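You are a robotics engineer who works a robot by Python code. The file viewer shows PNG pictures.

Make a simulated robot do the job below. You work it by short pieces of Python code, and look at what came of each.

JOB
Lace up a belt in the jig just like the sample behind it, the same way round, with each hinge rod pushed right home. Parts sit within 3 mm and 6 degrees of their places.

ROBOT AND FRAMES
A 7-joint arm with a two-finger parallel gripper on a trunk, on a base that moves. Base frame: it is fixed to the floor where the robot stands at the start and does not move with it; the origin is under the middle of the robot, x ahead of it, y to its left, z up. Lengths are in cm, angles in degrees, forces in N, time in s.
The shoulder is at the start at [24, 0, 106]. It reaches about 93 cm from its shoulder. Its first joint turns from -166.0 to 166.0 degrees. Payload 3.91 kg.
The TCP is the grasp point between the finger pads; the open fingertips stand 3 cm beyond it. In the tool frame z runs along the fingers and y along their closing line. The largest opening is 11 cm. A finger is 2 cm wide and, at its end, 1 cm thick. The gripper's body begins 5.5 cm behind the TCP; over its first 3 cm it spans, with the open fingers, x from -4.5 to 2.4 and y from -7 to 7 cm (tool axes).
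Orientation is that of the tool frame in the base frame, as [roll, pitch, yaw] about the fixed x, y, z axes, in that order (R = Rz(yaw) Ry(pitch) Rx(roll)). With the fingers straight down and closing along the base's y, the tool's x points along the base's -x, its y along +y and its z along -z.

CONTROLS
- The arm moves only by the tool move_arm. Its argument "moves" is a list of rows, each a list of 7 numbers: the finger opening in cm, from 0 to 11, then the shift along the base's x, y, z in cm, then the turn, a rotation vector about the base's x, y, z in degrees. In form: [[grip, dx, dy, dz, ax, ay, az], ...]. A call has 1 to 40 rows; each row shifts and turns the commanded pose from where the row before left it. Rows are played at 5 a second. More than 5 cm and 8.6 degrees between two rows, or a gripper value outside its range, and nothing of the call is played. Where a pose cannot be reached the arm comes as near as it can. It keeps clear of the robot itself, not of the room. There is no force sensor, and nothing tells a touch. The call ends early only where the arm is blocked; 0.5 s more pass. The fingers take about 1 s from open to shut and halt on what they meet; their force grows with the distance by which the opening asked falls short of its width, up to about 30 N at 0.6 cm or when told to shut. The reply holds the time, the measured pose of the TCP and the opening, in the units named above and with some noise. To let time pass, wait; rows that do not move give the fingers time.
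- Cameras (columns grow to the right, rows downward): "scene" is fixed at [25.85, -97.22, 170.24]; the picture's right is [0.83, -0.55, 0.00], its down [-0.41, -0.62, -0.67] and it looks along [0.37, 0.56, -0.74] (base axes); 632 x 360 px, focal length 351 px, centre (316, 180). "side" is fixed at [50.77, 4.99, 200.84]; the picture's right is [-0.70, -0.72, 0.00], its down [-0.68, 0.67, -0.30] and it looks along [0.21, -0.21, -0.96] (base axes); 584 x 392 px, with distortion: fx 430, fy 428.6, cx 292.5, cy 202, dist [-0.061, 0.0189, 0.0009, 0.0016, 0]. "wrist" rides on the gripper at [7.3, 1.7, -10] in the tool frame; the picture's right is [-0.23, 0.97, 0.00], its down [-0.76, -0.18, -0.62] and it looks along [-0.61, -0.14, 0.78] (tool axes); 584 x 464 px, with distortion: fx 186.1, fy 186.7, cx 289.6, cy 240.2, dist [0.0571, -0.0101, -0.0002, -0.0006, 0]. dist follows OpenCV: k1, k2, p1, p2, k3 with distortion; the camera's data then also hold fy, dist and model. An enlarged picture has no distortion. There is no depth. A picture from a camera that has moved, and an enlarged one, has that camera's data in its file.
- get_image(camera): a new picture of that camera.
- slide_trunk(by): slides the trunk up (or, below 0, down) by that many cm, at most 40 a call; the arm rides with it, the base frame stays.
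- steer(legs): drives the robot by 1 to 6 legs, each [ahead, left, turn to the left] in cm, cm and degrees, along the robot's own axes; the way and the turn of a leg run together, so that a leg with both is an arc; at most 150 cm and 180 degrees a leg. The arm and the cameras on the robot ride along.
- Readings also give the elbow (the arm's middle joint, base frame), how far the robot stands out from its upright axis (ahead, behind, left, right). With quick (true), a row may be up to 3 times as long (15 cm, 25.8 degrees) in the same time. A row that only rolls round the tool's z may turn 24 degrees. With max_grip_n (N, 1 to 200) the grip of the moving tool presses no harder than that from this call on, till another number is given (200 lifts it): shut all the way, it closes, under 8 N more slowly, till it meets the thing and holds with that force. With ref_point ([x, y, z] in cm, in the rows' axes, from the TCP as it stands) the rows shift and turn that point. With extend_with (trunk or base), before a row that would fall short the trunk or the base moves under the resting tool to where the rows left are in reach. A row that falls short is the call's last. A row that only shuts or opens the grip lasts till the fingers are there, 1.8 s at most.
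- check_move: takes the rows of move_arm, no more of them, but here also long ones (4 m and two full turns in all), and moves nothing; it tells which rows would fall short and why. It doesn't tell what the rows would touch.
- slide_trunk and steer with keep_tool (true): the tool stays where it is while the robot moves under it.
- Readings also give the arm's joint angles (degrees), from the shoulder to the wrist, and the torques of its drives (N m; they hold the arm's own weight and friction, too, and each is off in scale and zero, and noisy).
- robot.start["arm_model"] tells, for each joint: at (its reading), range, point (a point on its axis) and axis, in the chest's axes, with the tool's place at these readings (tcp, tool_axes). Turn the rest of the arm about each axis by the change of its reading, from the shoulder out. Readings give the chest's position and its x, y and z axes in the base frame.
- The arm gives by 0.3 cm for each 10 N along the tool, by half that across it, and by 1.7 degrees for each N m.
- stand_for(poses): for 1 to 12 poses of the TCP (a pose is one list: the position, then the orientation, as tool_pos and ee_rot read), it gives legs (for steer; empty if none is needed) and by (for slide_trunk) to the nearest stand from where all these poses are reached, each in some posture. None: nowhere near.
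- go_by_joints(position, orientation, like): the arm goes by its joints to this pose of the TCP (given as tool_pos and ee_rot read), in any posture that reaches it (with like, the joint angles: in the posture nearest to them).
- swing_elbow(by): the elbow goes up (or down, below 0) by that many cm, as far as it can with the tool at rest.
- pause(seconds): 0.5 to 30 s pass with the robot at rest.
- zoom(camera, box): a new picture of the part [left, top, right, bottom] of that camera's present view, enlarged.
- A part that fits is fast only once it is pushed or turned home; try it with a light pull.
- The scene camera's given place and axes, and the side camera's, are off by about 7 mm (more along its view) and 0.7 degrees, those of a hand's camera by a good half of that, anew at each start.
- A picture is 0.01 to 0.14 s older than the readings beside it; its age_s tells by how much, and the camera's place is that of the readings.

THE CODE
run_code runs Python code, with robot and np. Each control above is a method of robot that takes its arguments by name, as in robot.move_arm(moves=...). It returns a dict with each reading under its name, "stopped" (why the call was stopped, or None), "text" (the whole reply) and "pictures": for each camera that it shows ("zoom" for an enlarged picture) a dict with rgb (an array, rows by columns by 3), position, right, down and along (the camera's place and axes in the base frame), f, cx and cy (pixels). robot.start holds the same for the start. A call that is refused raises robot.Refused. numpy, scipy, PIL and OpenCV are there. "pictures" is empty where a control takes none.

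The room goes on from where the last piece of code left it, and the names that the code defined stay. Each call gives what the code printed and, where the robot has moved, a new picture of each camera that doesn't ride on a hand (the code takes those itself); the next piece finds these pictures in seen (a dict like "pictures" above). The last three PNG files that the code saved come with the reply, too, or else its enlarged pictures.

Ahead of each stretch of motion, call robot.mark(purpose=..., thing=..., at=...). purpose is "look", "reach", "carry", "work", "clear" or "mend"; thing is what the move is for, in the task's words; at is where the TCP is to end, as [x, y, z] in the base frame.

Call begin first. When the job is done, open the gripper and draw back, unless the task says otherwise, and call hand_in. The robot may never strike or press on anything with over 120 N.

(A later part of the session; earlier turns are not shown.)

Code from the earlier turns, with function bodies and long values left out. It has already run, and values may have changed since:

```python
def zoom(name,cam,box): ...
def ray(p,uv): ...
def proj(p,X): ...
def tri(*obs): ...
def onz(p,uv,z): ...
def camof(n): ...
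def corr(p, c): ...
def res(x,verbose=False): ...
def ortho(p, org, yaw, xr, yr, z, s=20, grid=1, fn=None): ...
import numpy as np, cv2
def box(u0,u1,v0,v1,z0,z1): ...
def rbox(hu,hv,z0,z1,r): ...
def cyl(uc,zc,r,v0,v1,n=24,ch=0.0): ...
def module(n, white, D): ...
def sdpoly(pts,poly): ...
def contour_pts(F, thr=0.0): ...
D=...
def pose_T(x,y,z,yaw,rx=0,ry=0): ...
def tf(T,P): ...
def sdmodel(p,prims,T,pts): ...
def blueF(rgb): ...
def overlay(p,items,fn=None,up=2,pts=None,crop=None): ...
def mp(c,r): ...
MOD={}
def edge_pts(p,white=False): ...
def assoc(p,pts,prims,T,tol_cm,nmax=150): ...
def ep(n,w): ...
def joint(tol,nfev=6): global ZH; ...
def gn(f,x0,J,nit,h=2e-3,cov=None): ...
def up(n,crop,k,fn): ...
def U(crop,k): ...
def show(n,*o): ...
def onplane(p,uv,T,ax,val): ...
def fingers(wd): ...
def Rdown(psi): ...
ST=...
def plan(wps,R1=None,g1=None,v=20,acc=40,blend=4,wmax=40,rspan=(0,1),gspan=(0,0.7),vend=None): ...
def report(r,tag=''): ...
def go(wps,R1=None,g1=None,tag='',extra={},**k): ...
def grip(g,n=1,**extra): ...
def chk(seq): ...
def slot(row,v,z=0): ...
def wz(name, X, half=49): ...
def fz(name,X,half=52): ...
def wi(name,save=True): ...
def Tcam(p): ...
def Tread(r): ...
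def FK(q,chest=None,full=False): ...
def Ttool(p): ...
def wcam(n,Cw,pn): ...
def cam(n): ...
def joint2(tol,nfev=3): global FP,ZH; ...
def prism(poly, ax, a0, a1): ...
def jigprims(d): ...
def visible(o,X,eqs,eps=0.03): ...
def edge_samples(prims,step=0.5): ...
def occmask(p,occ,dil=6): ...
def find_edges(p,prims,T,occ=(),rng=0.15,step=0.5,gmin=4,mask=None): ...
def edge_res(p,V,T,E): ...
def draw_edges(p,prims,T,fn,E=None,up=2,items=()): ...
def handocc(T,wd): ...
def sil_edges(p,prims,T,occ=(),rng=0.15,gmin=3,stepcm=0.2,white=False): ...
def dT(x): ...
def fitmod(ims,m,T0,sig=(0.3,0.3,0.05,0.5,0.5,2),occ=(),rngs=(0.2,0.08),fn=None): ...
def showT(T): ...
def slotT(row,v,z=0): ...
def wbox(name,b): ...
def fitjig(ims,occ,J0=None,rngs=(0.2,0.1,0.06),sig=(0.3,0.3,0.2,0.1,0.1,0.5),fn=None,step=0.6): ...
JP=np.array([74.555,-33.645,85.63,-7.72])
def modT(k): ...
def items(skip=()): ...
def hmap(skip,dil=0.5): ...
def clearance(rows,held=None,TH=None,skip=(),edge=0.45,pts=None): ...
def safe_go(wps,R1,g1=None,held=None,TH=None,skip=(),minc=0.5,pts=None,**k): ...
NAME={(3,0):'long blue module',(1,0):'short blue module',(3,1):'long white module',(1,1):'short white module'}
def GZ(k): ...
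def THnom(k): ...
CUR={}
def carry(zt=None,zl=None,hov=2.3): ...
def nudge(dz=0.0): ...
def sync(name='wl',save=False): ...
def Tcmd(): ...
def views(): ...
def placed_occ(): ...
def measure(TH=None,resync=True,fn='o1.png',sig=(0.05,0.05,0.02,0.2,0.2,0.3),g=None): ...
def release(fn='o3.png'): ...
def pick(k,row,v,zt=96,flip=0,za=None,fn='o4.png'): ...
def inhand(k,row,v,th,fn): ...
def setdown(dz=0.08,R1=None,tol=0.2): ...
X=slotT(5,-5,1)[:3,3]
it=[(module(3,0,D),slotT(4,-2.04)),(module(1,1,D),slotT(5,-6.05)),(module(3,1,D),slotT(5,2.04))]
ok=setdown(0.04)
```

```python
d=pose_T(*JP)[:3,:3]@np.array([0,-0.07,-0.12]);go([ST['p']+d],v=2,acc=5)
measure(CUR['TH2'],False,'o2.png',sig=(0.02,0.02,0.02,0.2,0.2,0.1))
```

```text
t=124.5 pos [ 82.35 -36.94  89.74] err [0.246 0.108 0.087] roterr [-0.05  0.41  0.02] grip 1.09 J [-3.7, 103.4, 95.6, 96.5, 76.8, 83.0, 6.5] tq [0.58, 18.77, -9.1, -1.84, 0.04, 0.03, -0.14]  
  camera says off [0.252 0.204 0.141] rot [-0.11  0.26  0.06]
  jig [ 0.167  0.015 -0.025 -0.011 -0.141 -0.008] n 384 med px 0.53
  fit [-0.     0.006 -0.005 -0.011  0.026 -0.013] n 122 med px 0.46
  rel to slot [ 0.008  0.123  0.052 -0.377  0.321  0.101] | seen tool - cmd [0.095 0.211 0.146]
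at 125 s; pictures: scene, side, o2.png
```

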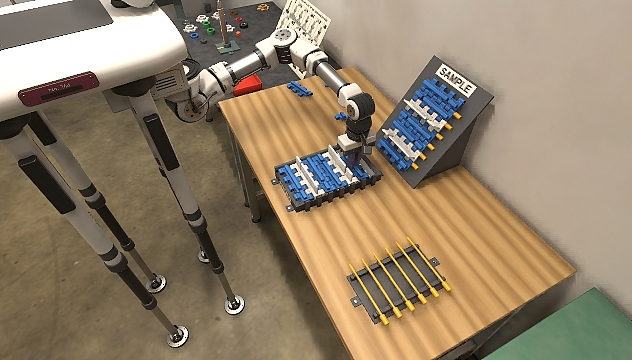

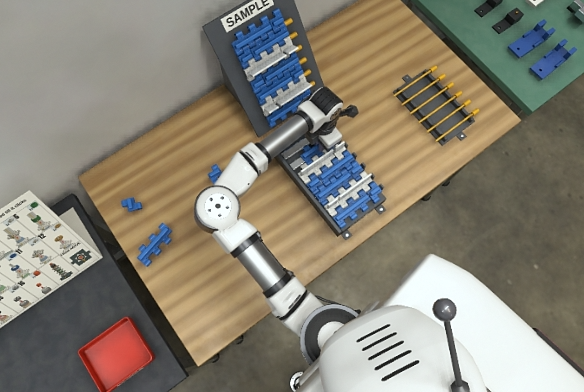

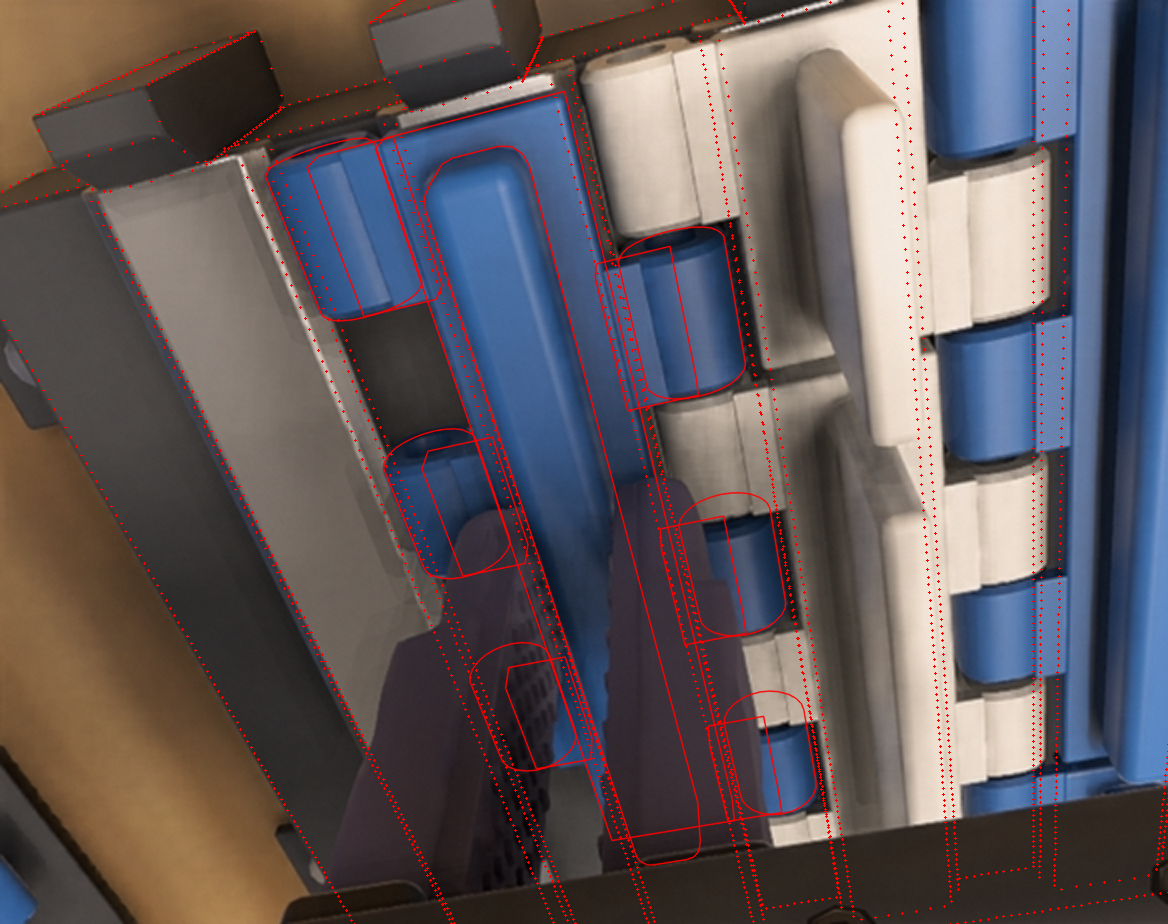

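```python
release()
ST['p']=ST['p']+[0.084,0.141,0.1]
def carry(zt=None,zl=None,hov=2.3):
    k=CUR['k'];m=MOD[k];S=slotT(CUR['row'],CUR['v']);p0=ST['p']
    Rn=Rdown(JP[3]+270);tg=S[:3,3]-Rn.apply(CUR['TH'][:3,3])
    robot.mark(purpose='carry',thing=NAME[m['n'],m['w']]+' for row %d'%CUR['row'],at=list(map(float,tg)))
    safe_go([[p0[0],p0[1],zl],[tg[0],tg[1],zt],tg+[0,0,hov]],Rn,held=k,TH=CUR['TH'],blend=[4,3],rspan=(0.12,0.85))
    pc=ST['p'].copy();measure();dev=ST['p']-pc
    # the miss at the hover mostly goes away in the slow descent: trust only a part of it
    ST['p']=pc+0.3*dev;CUR['rel'][:3,3]-=0.7*pose_T(*JP)[:3,:3].T@dev;print('  expected',CUR['rel'][:3,3])
pick('S5',6,6.02,zt=97.5,za=95,fn='o2.png')
carry(zt=98,zl=96,hov=2.3)
```

```text
grip t=125.3 pos [ 82.35 -36.94  89.74] err [0.246 0.108 0.087] roterr [-0.05  0.41  0.02] grip 2.38 J [-3.7, 103.5, 95.6, 96.6, 76.8, 83.0, 6.5] tq [-0.38, 18.0, -9.06, -1.96, -0.06, -0.06, -0.06]  
  camera says off [0.246 0.195 0.143] rot [-0.1   0.24  0.05]
  jig [ 0.167  0.01  -0.024 -0.021 -0.131 -0.003] n 363 med px 0.53
  fit [ 0.005  0.007 -0.024 -0.03  -0.035 -0.039] n 110 med px 0.48
  rel to slot [ 0.009  0.125  0.03  -0.387  0.258  0.048] | seen tool - cmd [0.089 0.206 0.149]
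  clearance (5.03, array([ 82.5, -36.4,  95.5])) rows 14
 t=128.5 pos [ 98.14 -10.28  86.56] err [-0.108 -0.084 -0.067] roterr [-0.08  0.12  0.22] grip 2.38 J [-35.0, 97.9, 95.7, 92.6, 82.1, 84.1, 44.2] tq [0.0, 19.06, -9.06, -1.65, -0.07, -0.04, -0.08]  
grip t=129.3 pos [ 98.14 -10.28  86.57] err [-0.108 -0.084 -0.057] roterr [-0.1   0.02 -0.18] grip 1.07 J [-35.0, 97.9, 95.6, 92.6, 82.2, 84.1, 44.7] tq [-0.18, 19.07, -9.1, -1.23, -0.03, -0.06, -0.09]  
  camera says off [ 0.011  0.042 -0.138] rot [-0.12  0.12 -0.33]
  fit [ 0.017  0.035  0.005  0.023  0.058 -0.246] n 49 med px 0.18
  in hand [ 0.017  0.035  0.005  0.023  0.058 -0.246]
  clearance (4.24, array([ 83.6, -28.4,  95.6])) rows 12
 t=132.2 pos [ 83.21 -28.79  92.  ] err [-0.06  -0.003  0.155] roterr [ 0.23  0.17 -0.08] grip 1.07 J [-16.7, 106.1, 92.3, 106.0, 75.0, 83.7, 9.9] tq [-0.32, 16.19, -8.94, -2.23, 0.06, -0.15, -0.1]  
  camera says off [0.057 0.039 0.075] rot [ 0.21  0.12 -0.15]
  jig [ 0.009 -0.108  0.24   0.004 -0.048 -0.021] n 185 med px 0.25
  fit [ 0.004 -0.001 -0.    -0.016  0.031  0.007] n 49 med px 0.32
  rel to slot [ 0.036  0.169  2.128  0.194  0.287 -0.369] | seen tool - cmd [ 0.066  0.15  -0.172]
  expected [0.004 0.059 2.248]
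at 132 s; pictures: scene, side, o3.png, o2.png, o1.png
```

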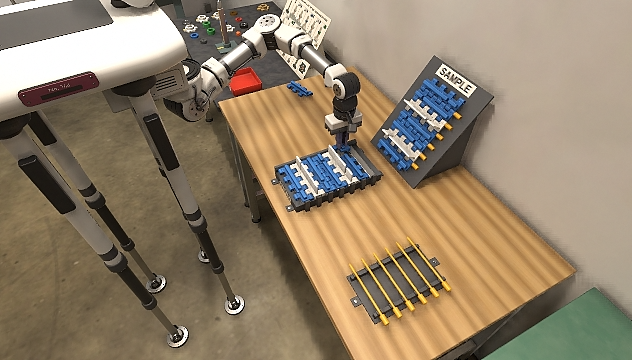

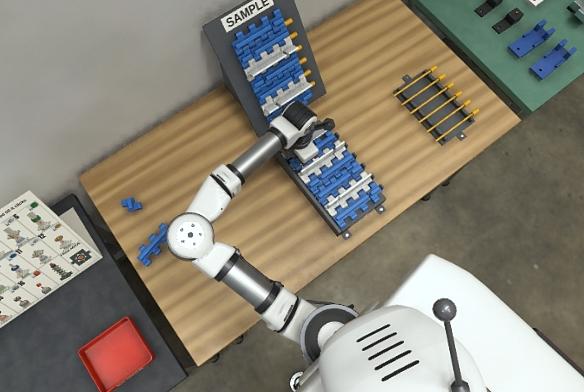

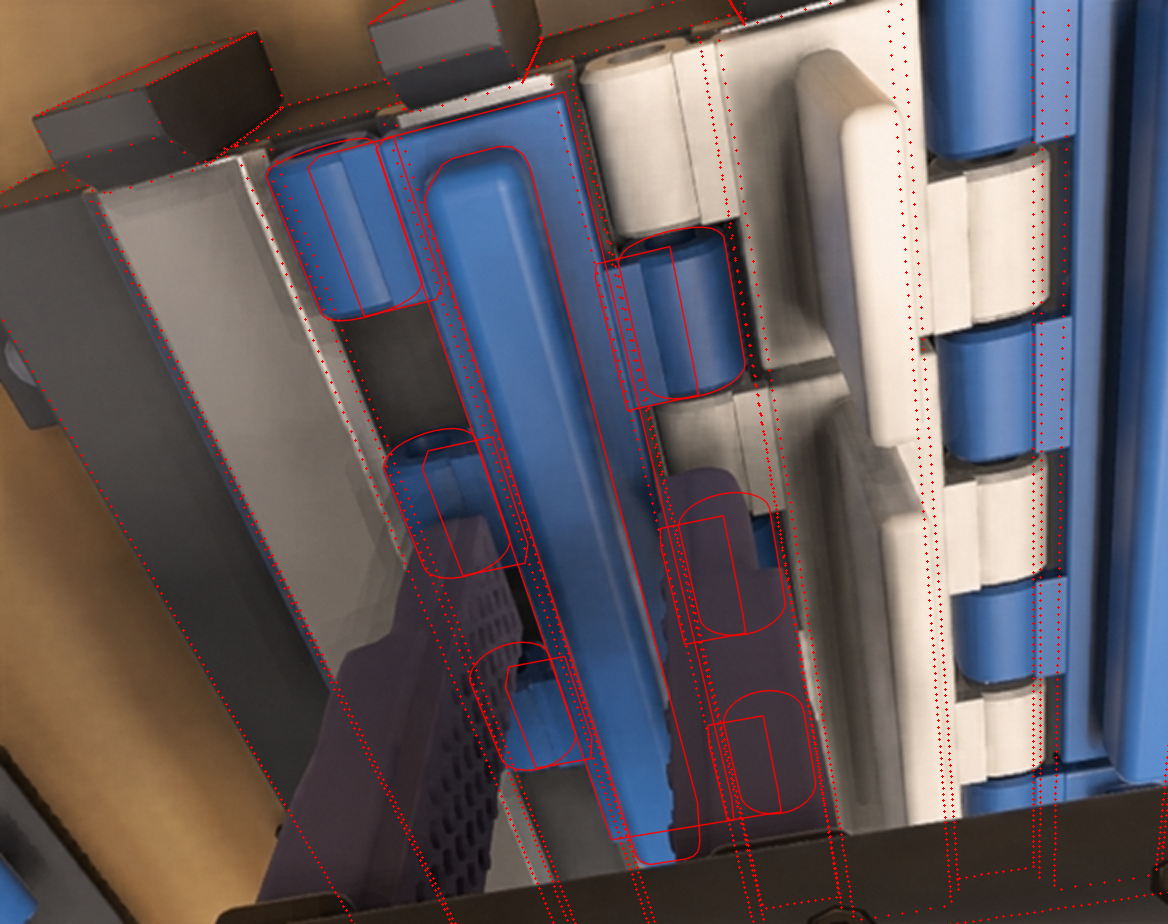

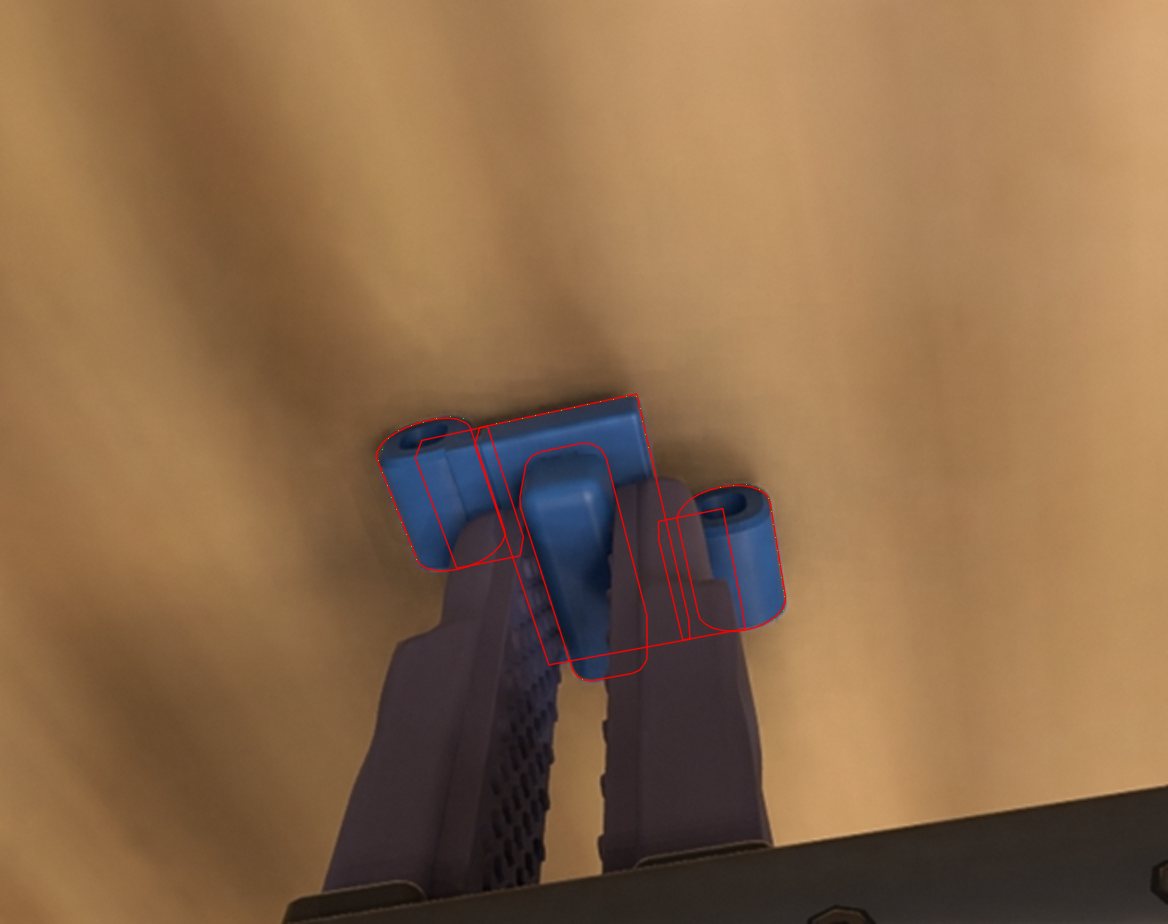

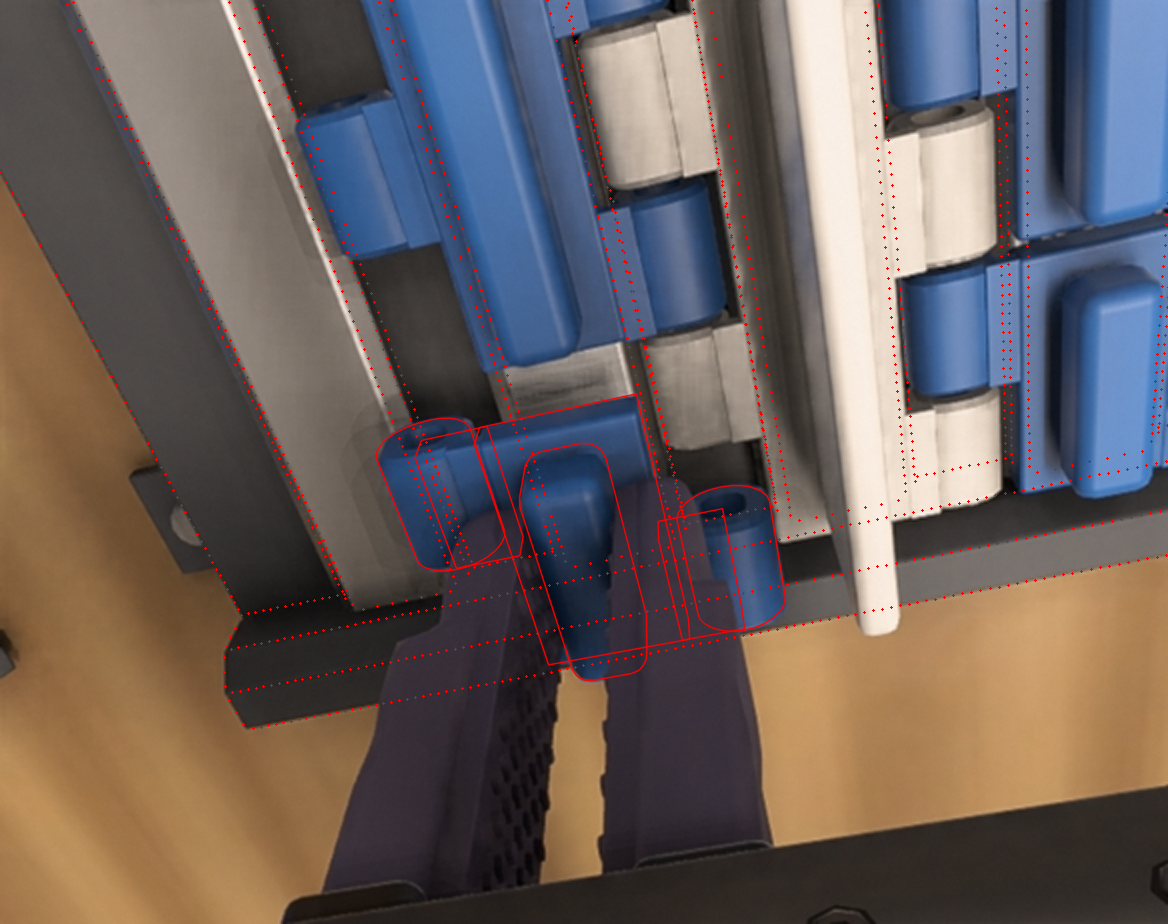

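```python
ST['p']=ST['p']-0.3*np.array([0,0.11,-0.2]);CUR['rel'][:3,3]=[0.01,0.02,2.3]
JSIG=(0.12,0.12,0.06,0.15,0.15,0.15)
ok=setdown(0.08);print(ok)
X=slotT(6,5,1)[:3,3];fz('c6',X,35)
overlay(cam('c6'),[(module(3,0,D),slotT(6,-1.88)),(module(1,0,D),slotT(6,6.0)),(module(3,1,D),slotT(5,2.04))],'o1.png');
```

```text
t=133.3 pos [ 83.19 -28.91  89.81] err [-0.087 -0.117  0.177] roterr [ 0.   -0.   -0.18] grip 1.07 J [-16.4, 104.6, 94.3, 106.6, 77.1, 82.0, 9.4] tq [-0.29, 15.63, -8.01, -1.04, -0.37, 0.14, -0.09]  
  camera says off [ 0.09  -0.008  0.138] rot [ 0.08 -0.04 -0.17]
  jig [-0.007 -0.118  0.16  -0.039 -0.106 -0.053] n 178 med px 0.31
  fit [-0.001  0.001  0.002  0.037  0.064 -0.008] n 33 med px 0.27
  rel to slot [ 0.105  0.13   0.058  0.166  0.232 -0.367] | seen tool - cmd [ 0.115  0.112 -0.032]
True
at 133 s; pictures: scene, side, o2.png, o1.png
```

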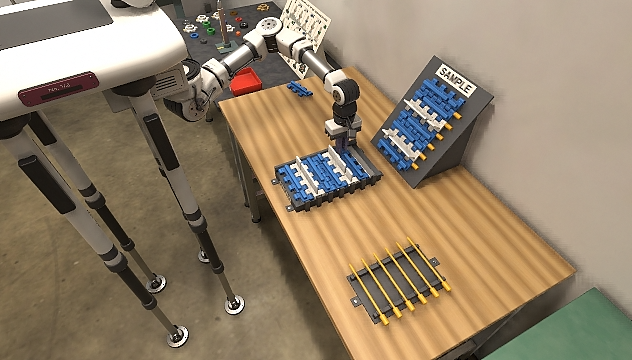

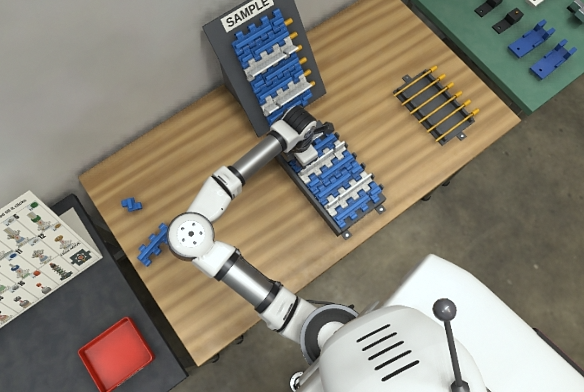

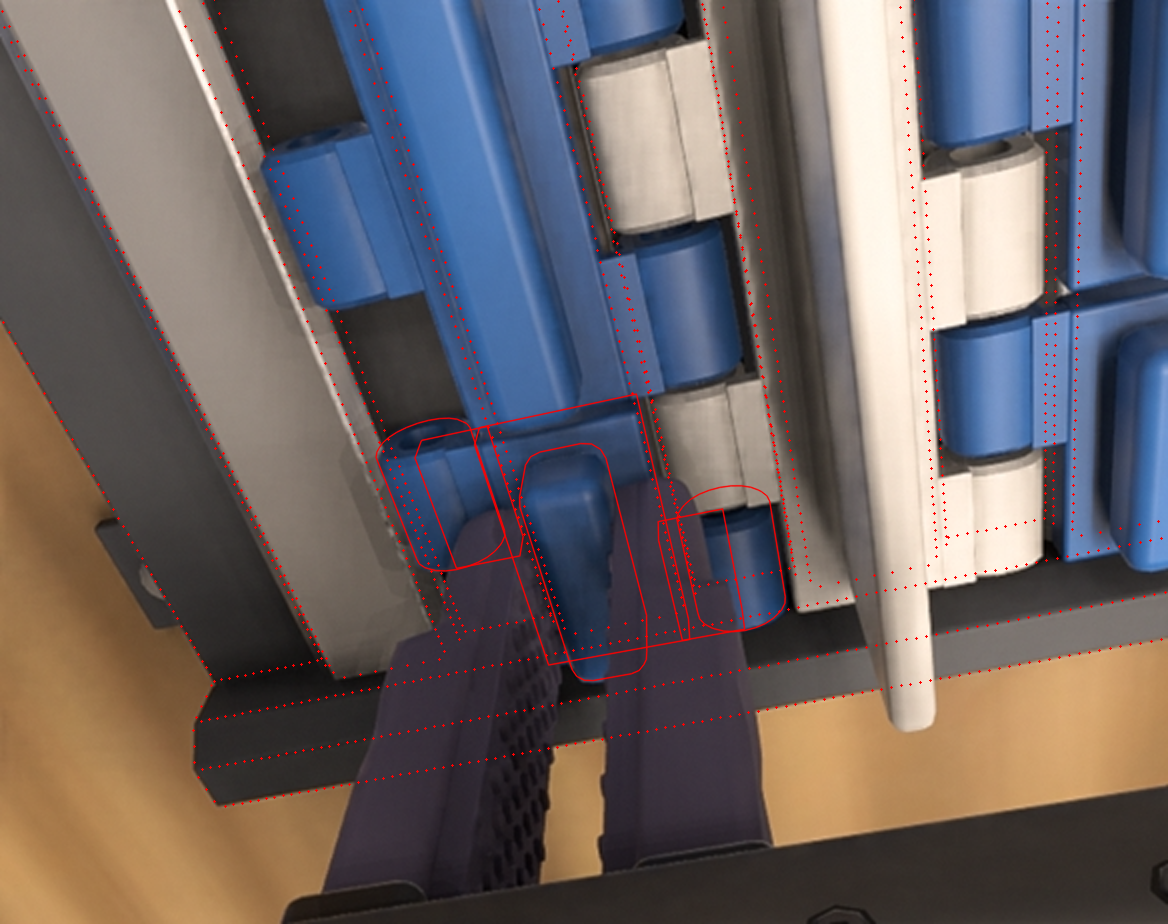

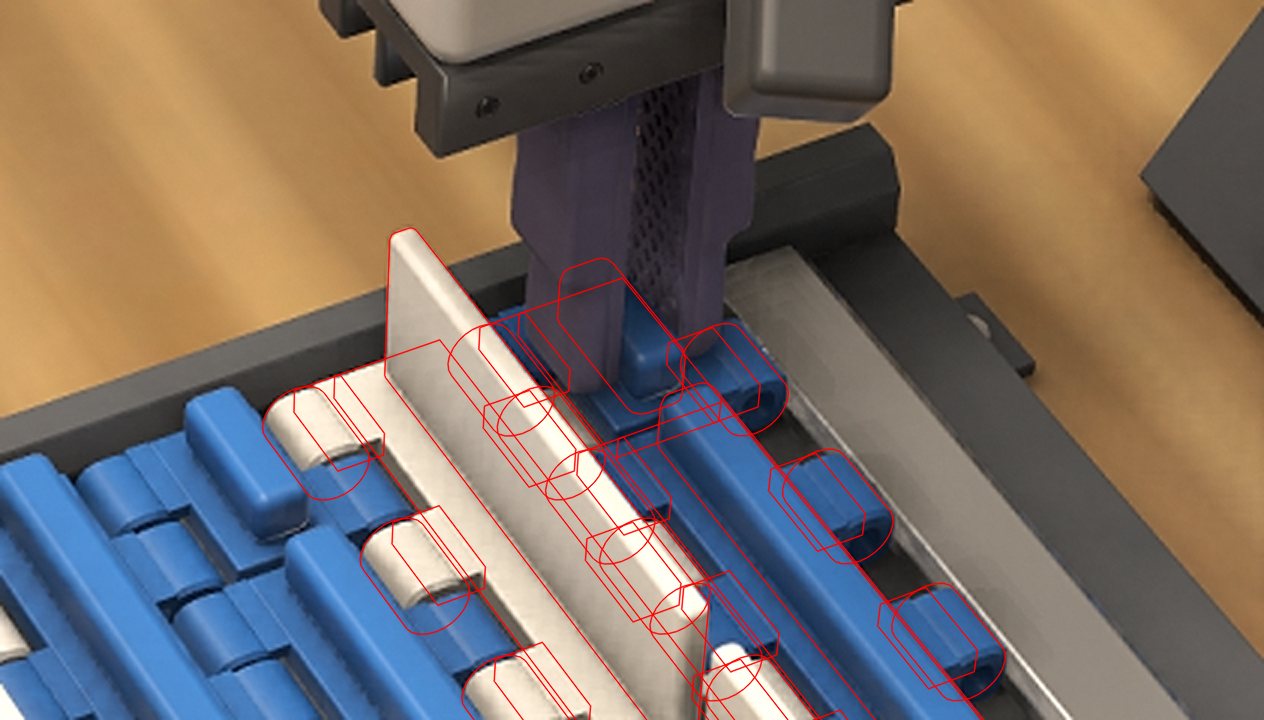

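```python
d=pose_T(*JP)[:3,:3]@np.array([-0.03,-0.12,-0.06]);go([ST['p']+d],v=2,acc=5)
CUR['v']=6.0
measure(CUR['TH'],False,'o2.png',sig=(0.02,0.02,0.02,0.2,0.2,0.1))
fz('c6',X,35)
overlay(cam('c6'),[(module(3,0,D),slotT(6,-1.88)),(module(1,0,D),slotT(6,6.0)),(module(3,1,D),slotT(5,2.04))],'o1.png');
```

```text
t=133.9 pos [ 83.2  -28.98  89.66] err [-0.031 -0.072  0.087] roterr [ 0.11  0.09 -0.18] grip 1.07 J [-16.2, 104.5, 94.5, 106.4, 77.2, 82.0, 9.3] tq [0.81, 16.72, -9.03, -1.48, -0.49, -0.08, -0.07]  
  camera says off [ 0.199 -0.069 -0.035] rot [ 0.31 -0.01 -0.08]
  jig [ 0.048 -0.219  0.128 -0.008 -0.125 -0.068] n 177 med px 0.29
  fit [0.003 0.005 0.003 0.011 0.026 0.   ] n 30 med px 0.20
  rel to slot [ 0.129  0.107 -0.148  0.35   0.246 -0.257] | seen tool - cmd [ 0.183  0.164 -0.179]
at 134 s; pictures: scene, side, o2.png, o1.png
```

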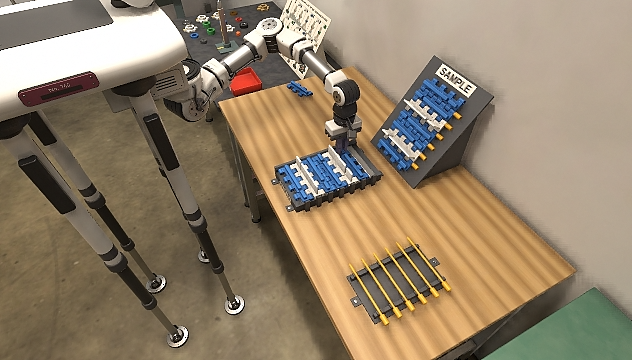

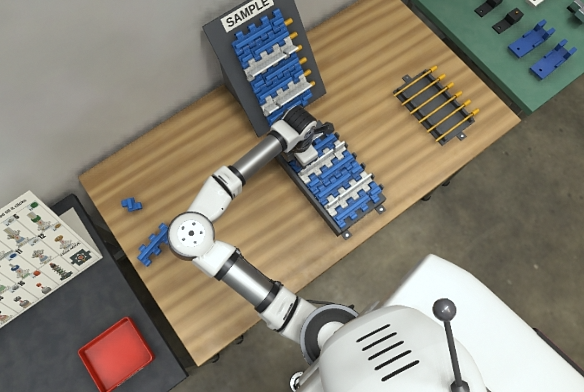

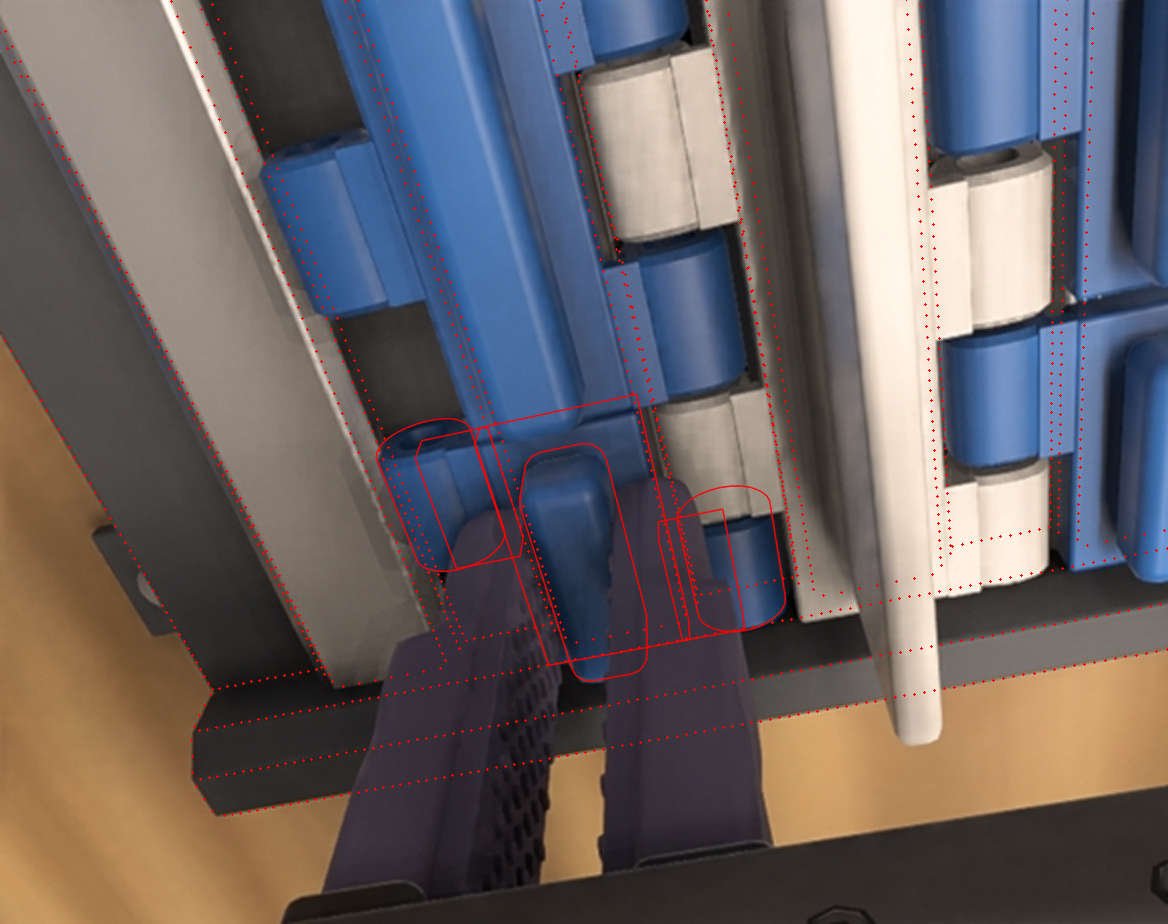

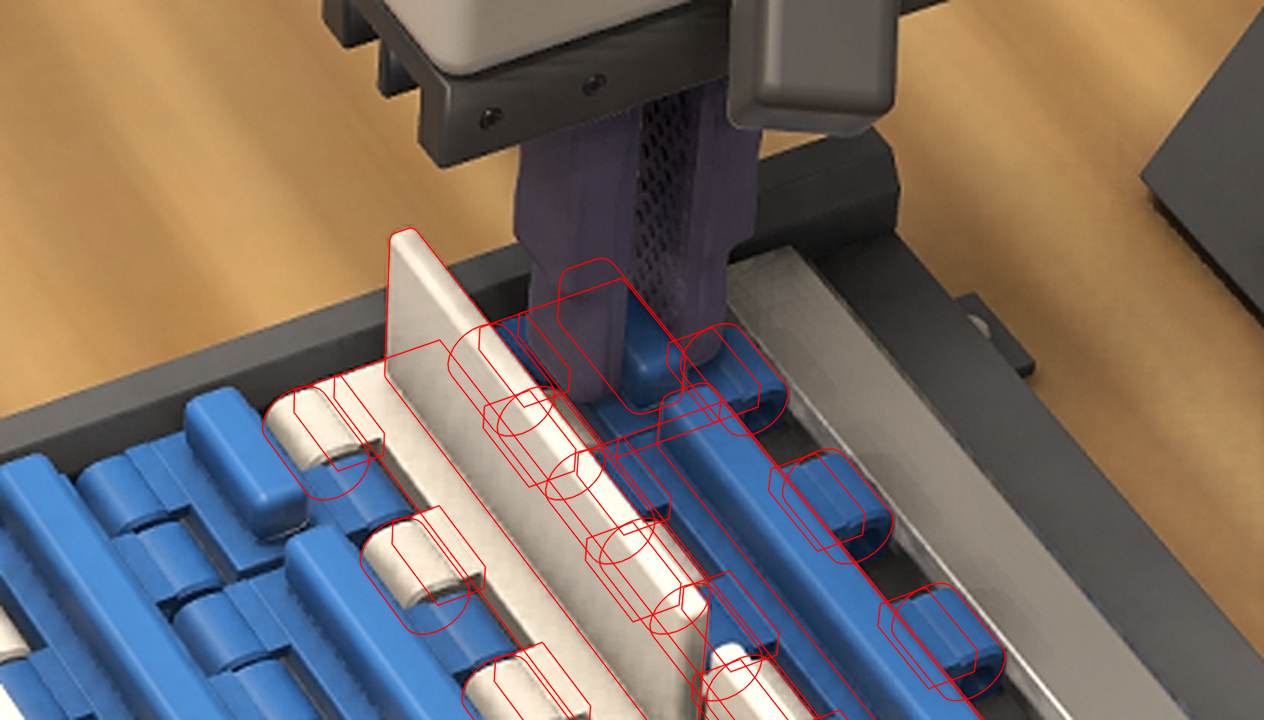

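```python
CUR['TH2']=CUR['TH']
release()
ST['p']=ST['p']+[0.06,0.04,0.02]
pick('L4',7,2.0,zt=97,fn='o2.png')
carry(zt=97.5,zl=94.5,hov=2.3)
```

```text
grip t=134.9 pos [ 83.11 -29.04  89.63] err [-0.121 -0.132  0.057] roterr [ 0.3  -0.04  0.02] grip 2.4 J [-16.2, 104.6, 94.5, 106.6, 77.2, 81.9, 9.1] tq [-0.22, 16.09, -9.07, -2.3, -0.11, 0.01, 0.0]  
  camera says off [-0.134  0.021  0.082] rot [ 0.32  0.09 -0.11]
  jig [-0.134 -0.07   0.213  0.013 -0.079 -0.097] n 171 med px 0.34
  fit [ 0.127  0.047  0.036 -0.081 -0.126  0.185] n 24 med px 0.44
  rel to slot [ 0.084  0.047 -0.08   0.233  0.146 -0.077] | seen tool - cmd [ 0.005  0.087 -0.144]
  clearance (3.8, array([94.3, 14.9, 91.4])) rows 17
 t=138.7 pos [94.52 15.67 86.69] err [ 0.027 -0.051  0.063] roterr [ 0.   -0.   -0.37] grip 2.4 J [-66.0, 97.3, 94.4, 98.3, 83.2, 84.6, 52.6] tq [-0.14, 18.19, -9.34, -1.26, 0.1, -0.1, -0.11]  
grip t=139.4 pos [94.52 15.67 86.68] err [ 0.027 -0.051  0.053] roterr [-0.1  -0.01  0.13] grip 1.1 J [-66.0, 97.4, 94.4, 98.3, 83.2, 84.5, 52.1] tq [-0.35, 18.24, -9.51, -1.2, -0.02, -0.05, -0.12]  
  camera says off [ 0.021 -0.013  0.156] rot [-0.05 -0.04  0.08]
  fit [ 0.02   0.118 -0.051 -0.261 -0.04  -0.07 ] n 132 med px 0.43
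  in hand [ 0.02   0.118 -0.051 -0.261 -0.04  -0.07 ]
  clearance (3.45, array([ 86.8, -32.8,  95.6])) rows 18
 t=143.4 pos [ 86.51 -33.68  92.01] err [-0.17  -0.29   0.109] roterr [-0.    0.    0.02] grip 1.1 J [-8.2, 105.1, 94.4, 93.6, 75.2, 84.8, 13.7] tq [-0.72, 18.37, -9.02, -1.94, 0.04, -0.14, -0.1]  
  camera says off [-0.098 -0.273  0.064] rot [-0.12  0.02  0.12]
  jig [ 0.018 -0.041 -0.112 -0.245 -0.046 -0.077] n 82 med px 0.29
  fit [ 0.004 -0.011 -0.003 -0.214 -0.103 -0.138] n 138 med px 0.53
  rel to slot [-0.075 -0.256  2.471 -0.348 -0.094 -0.015] | seen tool - cmd [-0.109 -0.241  0.173]
  expected [-0.023 -0.078  2.35 ]
at 143 s; pictures: scene, side, o3.png, o2.png, o1.png
```

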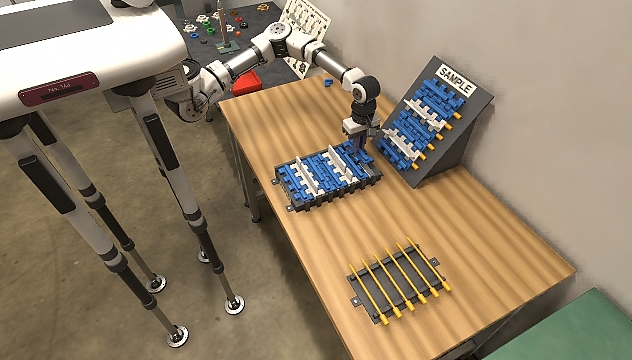

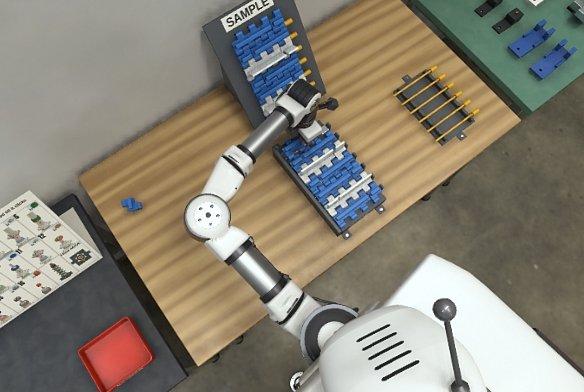

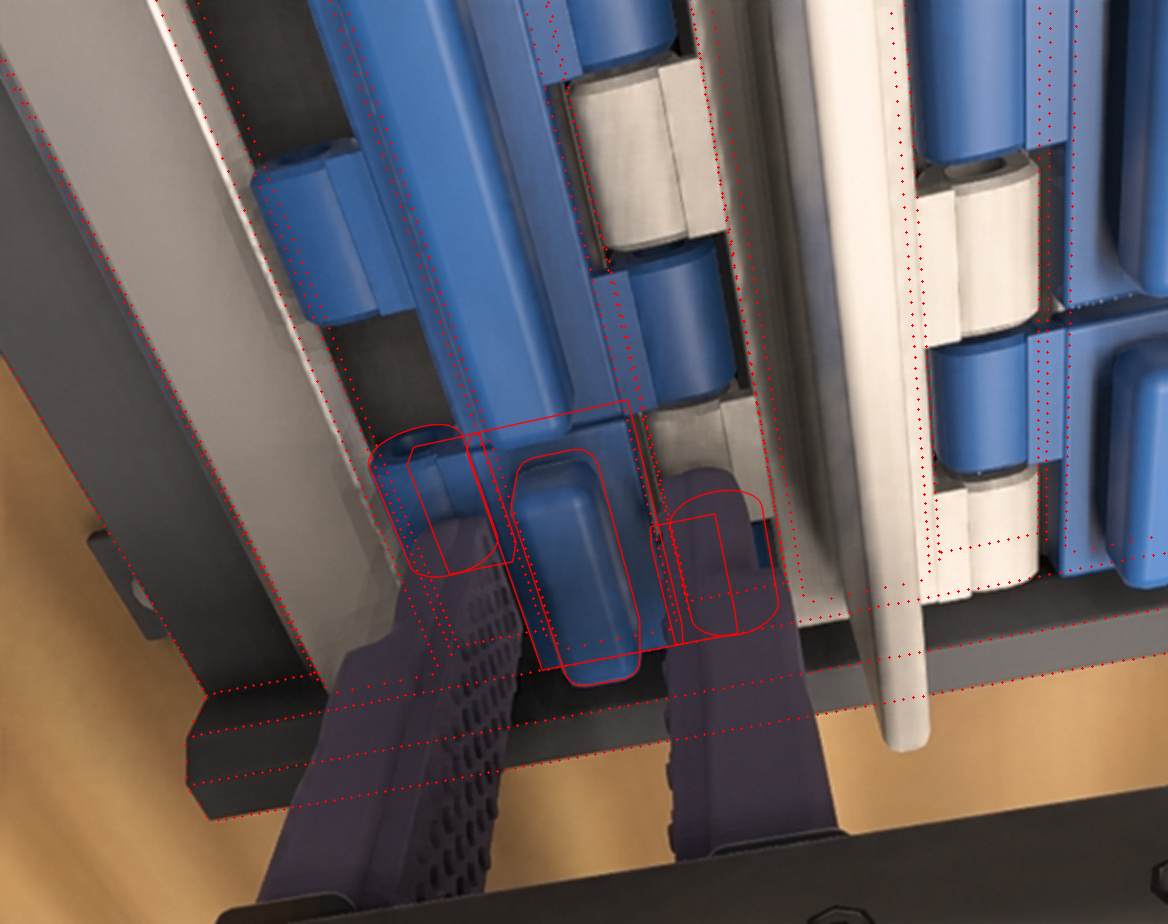

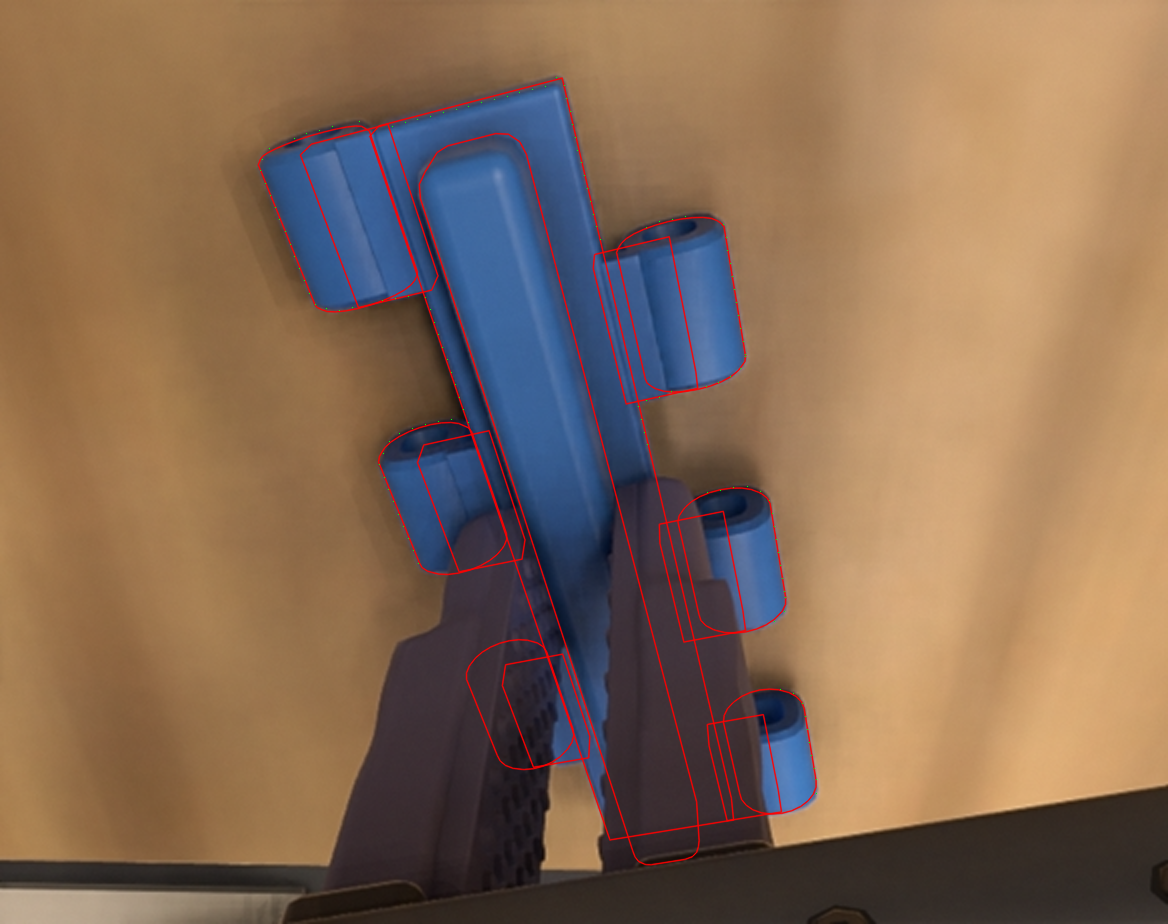

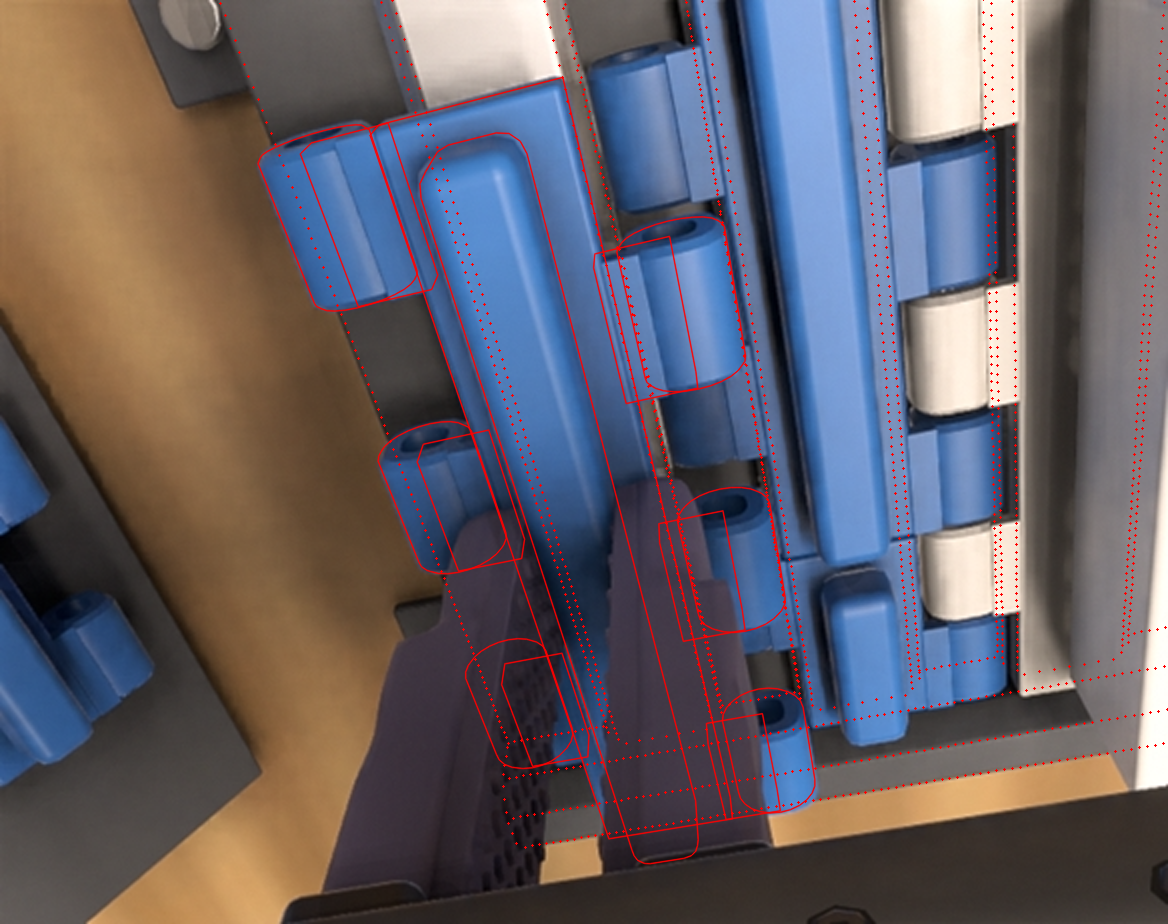

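```python
def views():
    return [wbox('wh_a',(60,50,300,240)),wbox('wh_b',(260,50,500,240)),wbox('wh_c',(40,130,260,305)),wbox('wh_d',(300,110,520,285)),wbox('wh_e',(150,0,350,158)),wbox('wh_f',(330,0,530,158))]
keep=(CUR['rel'].copy(),ST['p'].copy())
measure(resync=False);now=CUR['rel'][:3,3].copy()
CUR['rel']=keep[0];CUR['rel'][1,3]=min(keep[0][1,3],0.35*now[1])
if abs(now[1]+0.25)<0.1:
    ok=setdown(0.06);print(ok)
    X=slotT(7,2,1)[:3,3];fz('c6',X,45)
    overlay(cam('c6'),[(module(3,0,D),slotT(6,-1.88)),(module(3,0,D),slotT(7,2.0))],'o1.png');
```

```text
camera says off [-0.066 -0.2    0.012] rot [-0.12  0.02  0.12]
  jig [ 0.02  -0.09  -0.097  0.073 -0.038  0.035] n 183 med px 0.47
  fit [ 0.004 -0.012 -0.002 -0.214 -0.105 -0.138] n 138 med px 0.54
  rel to slot [-0.075 -0.217  2.448 -0.666 -0.103 -0.126] | seen tool - cmd [-0.068 -0.108  0.099]
 t=144.7 pos [ 86.66 -33.41  89.85] err [-0.02  -0.022  0.187] roterr [-0.1   0.01  0.02] grip 1.1 J [-8.5, 103.5, 96.1, 94.4, 77.0, 83.0, 13.5] tq [-0.09, 18.25, -9.22, -1.97, -0.19, 0.03, -0.08]  
  camera says off [0.138 0.019 0.113] rot [0.05 0.   0.  ]
  jig [ 0.14  -0.003  0.037  0.311 -0.347 -0.078] n 146 med px 0.63
  fit [ 0.004  0.012 -0.001 -0.061  0.094  0.015] n 123 med px 0.49
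  rel to slot [-0.002  0.064  0.051 -0.798  0.306 -0.111] | seen tool - cmd [ 0.026  0.076 -0.007]
True
at 145 s; pictures: scene, side, o2.png, o1.png
```

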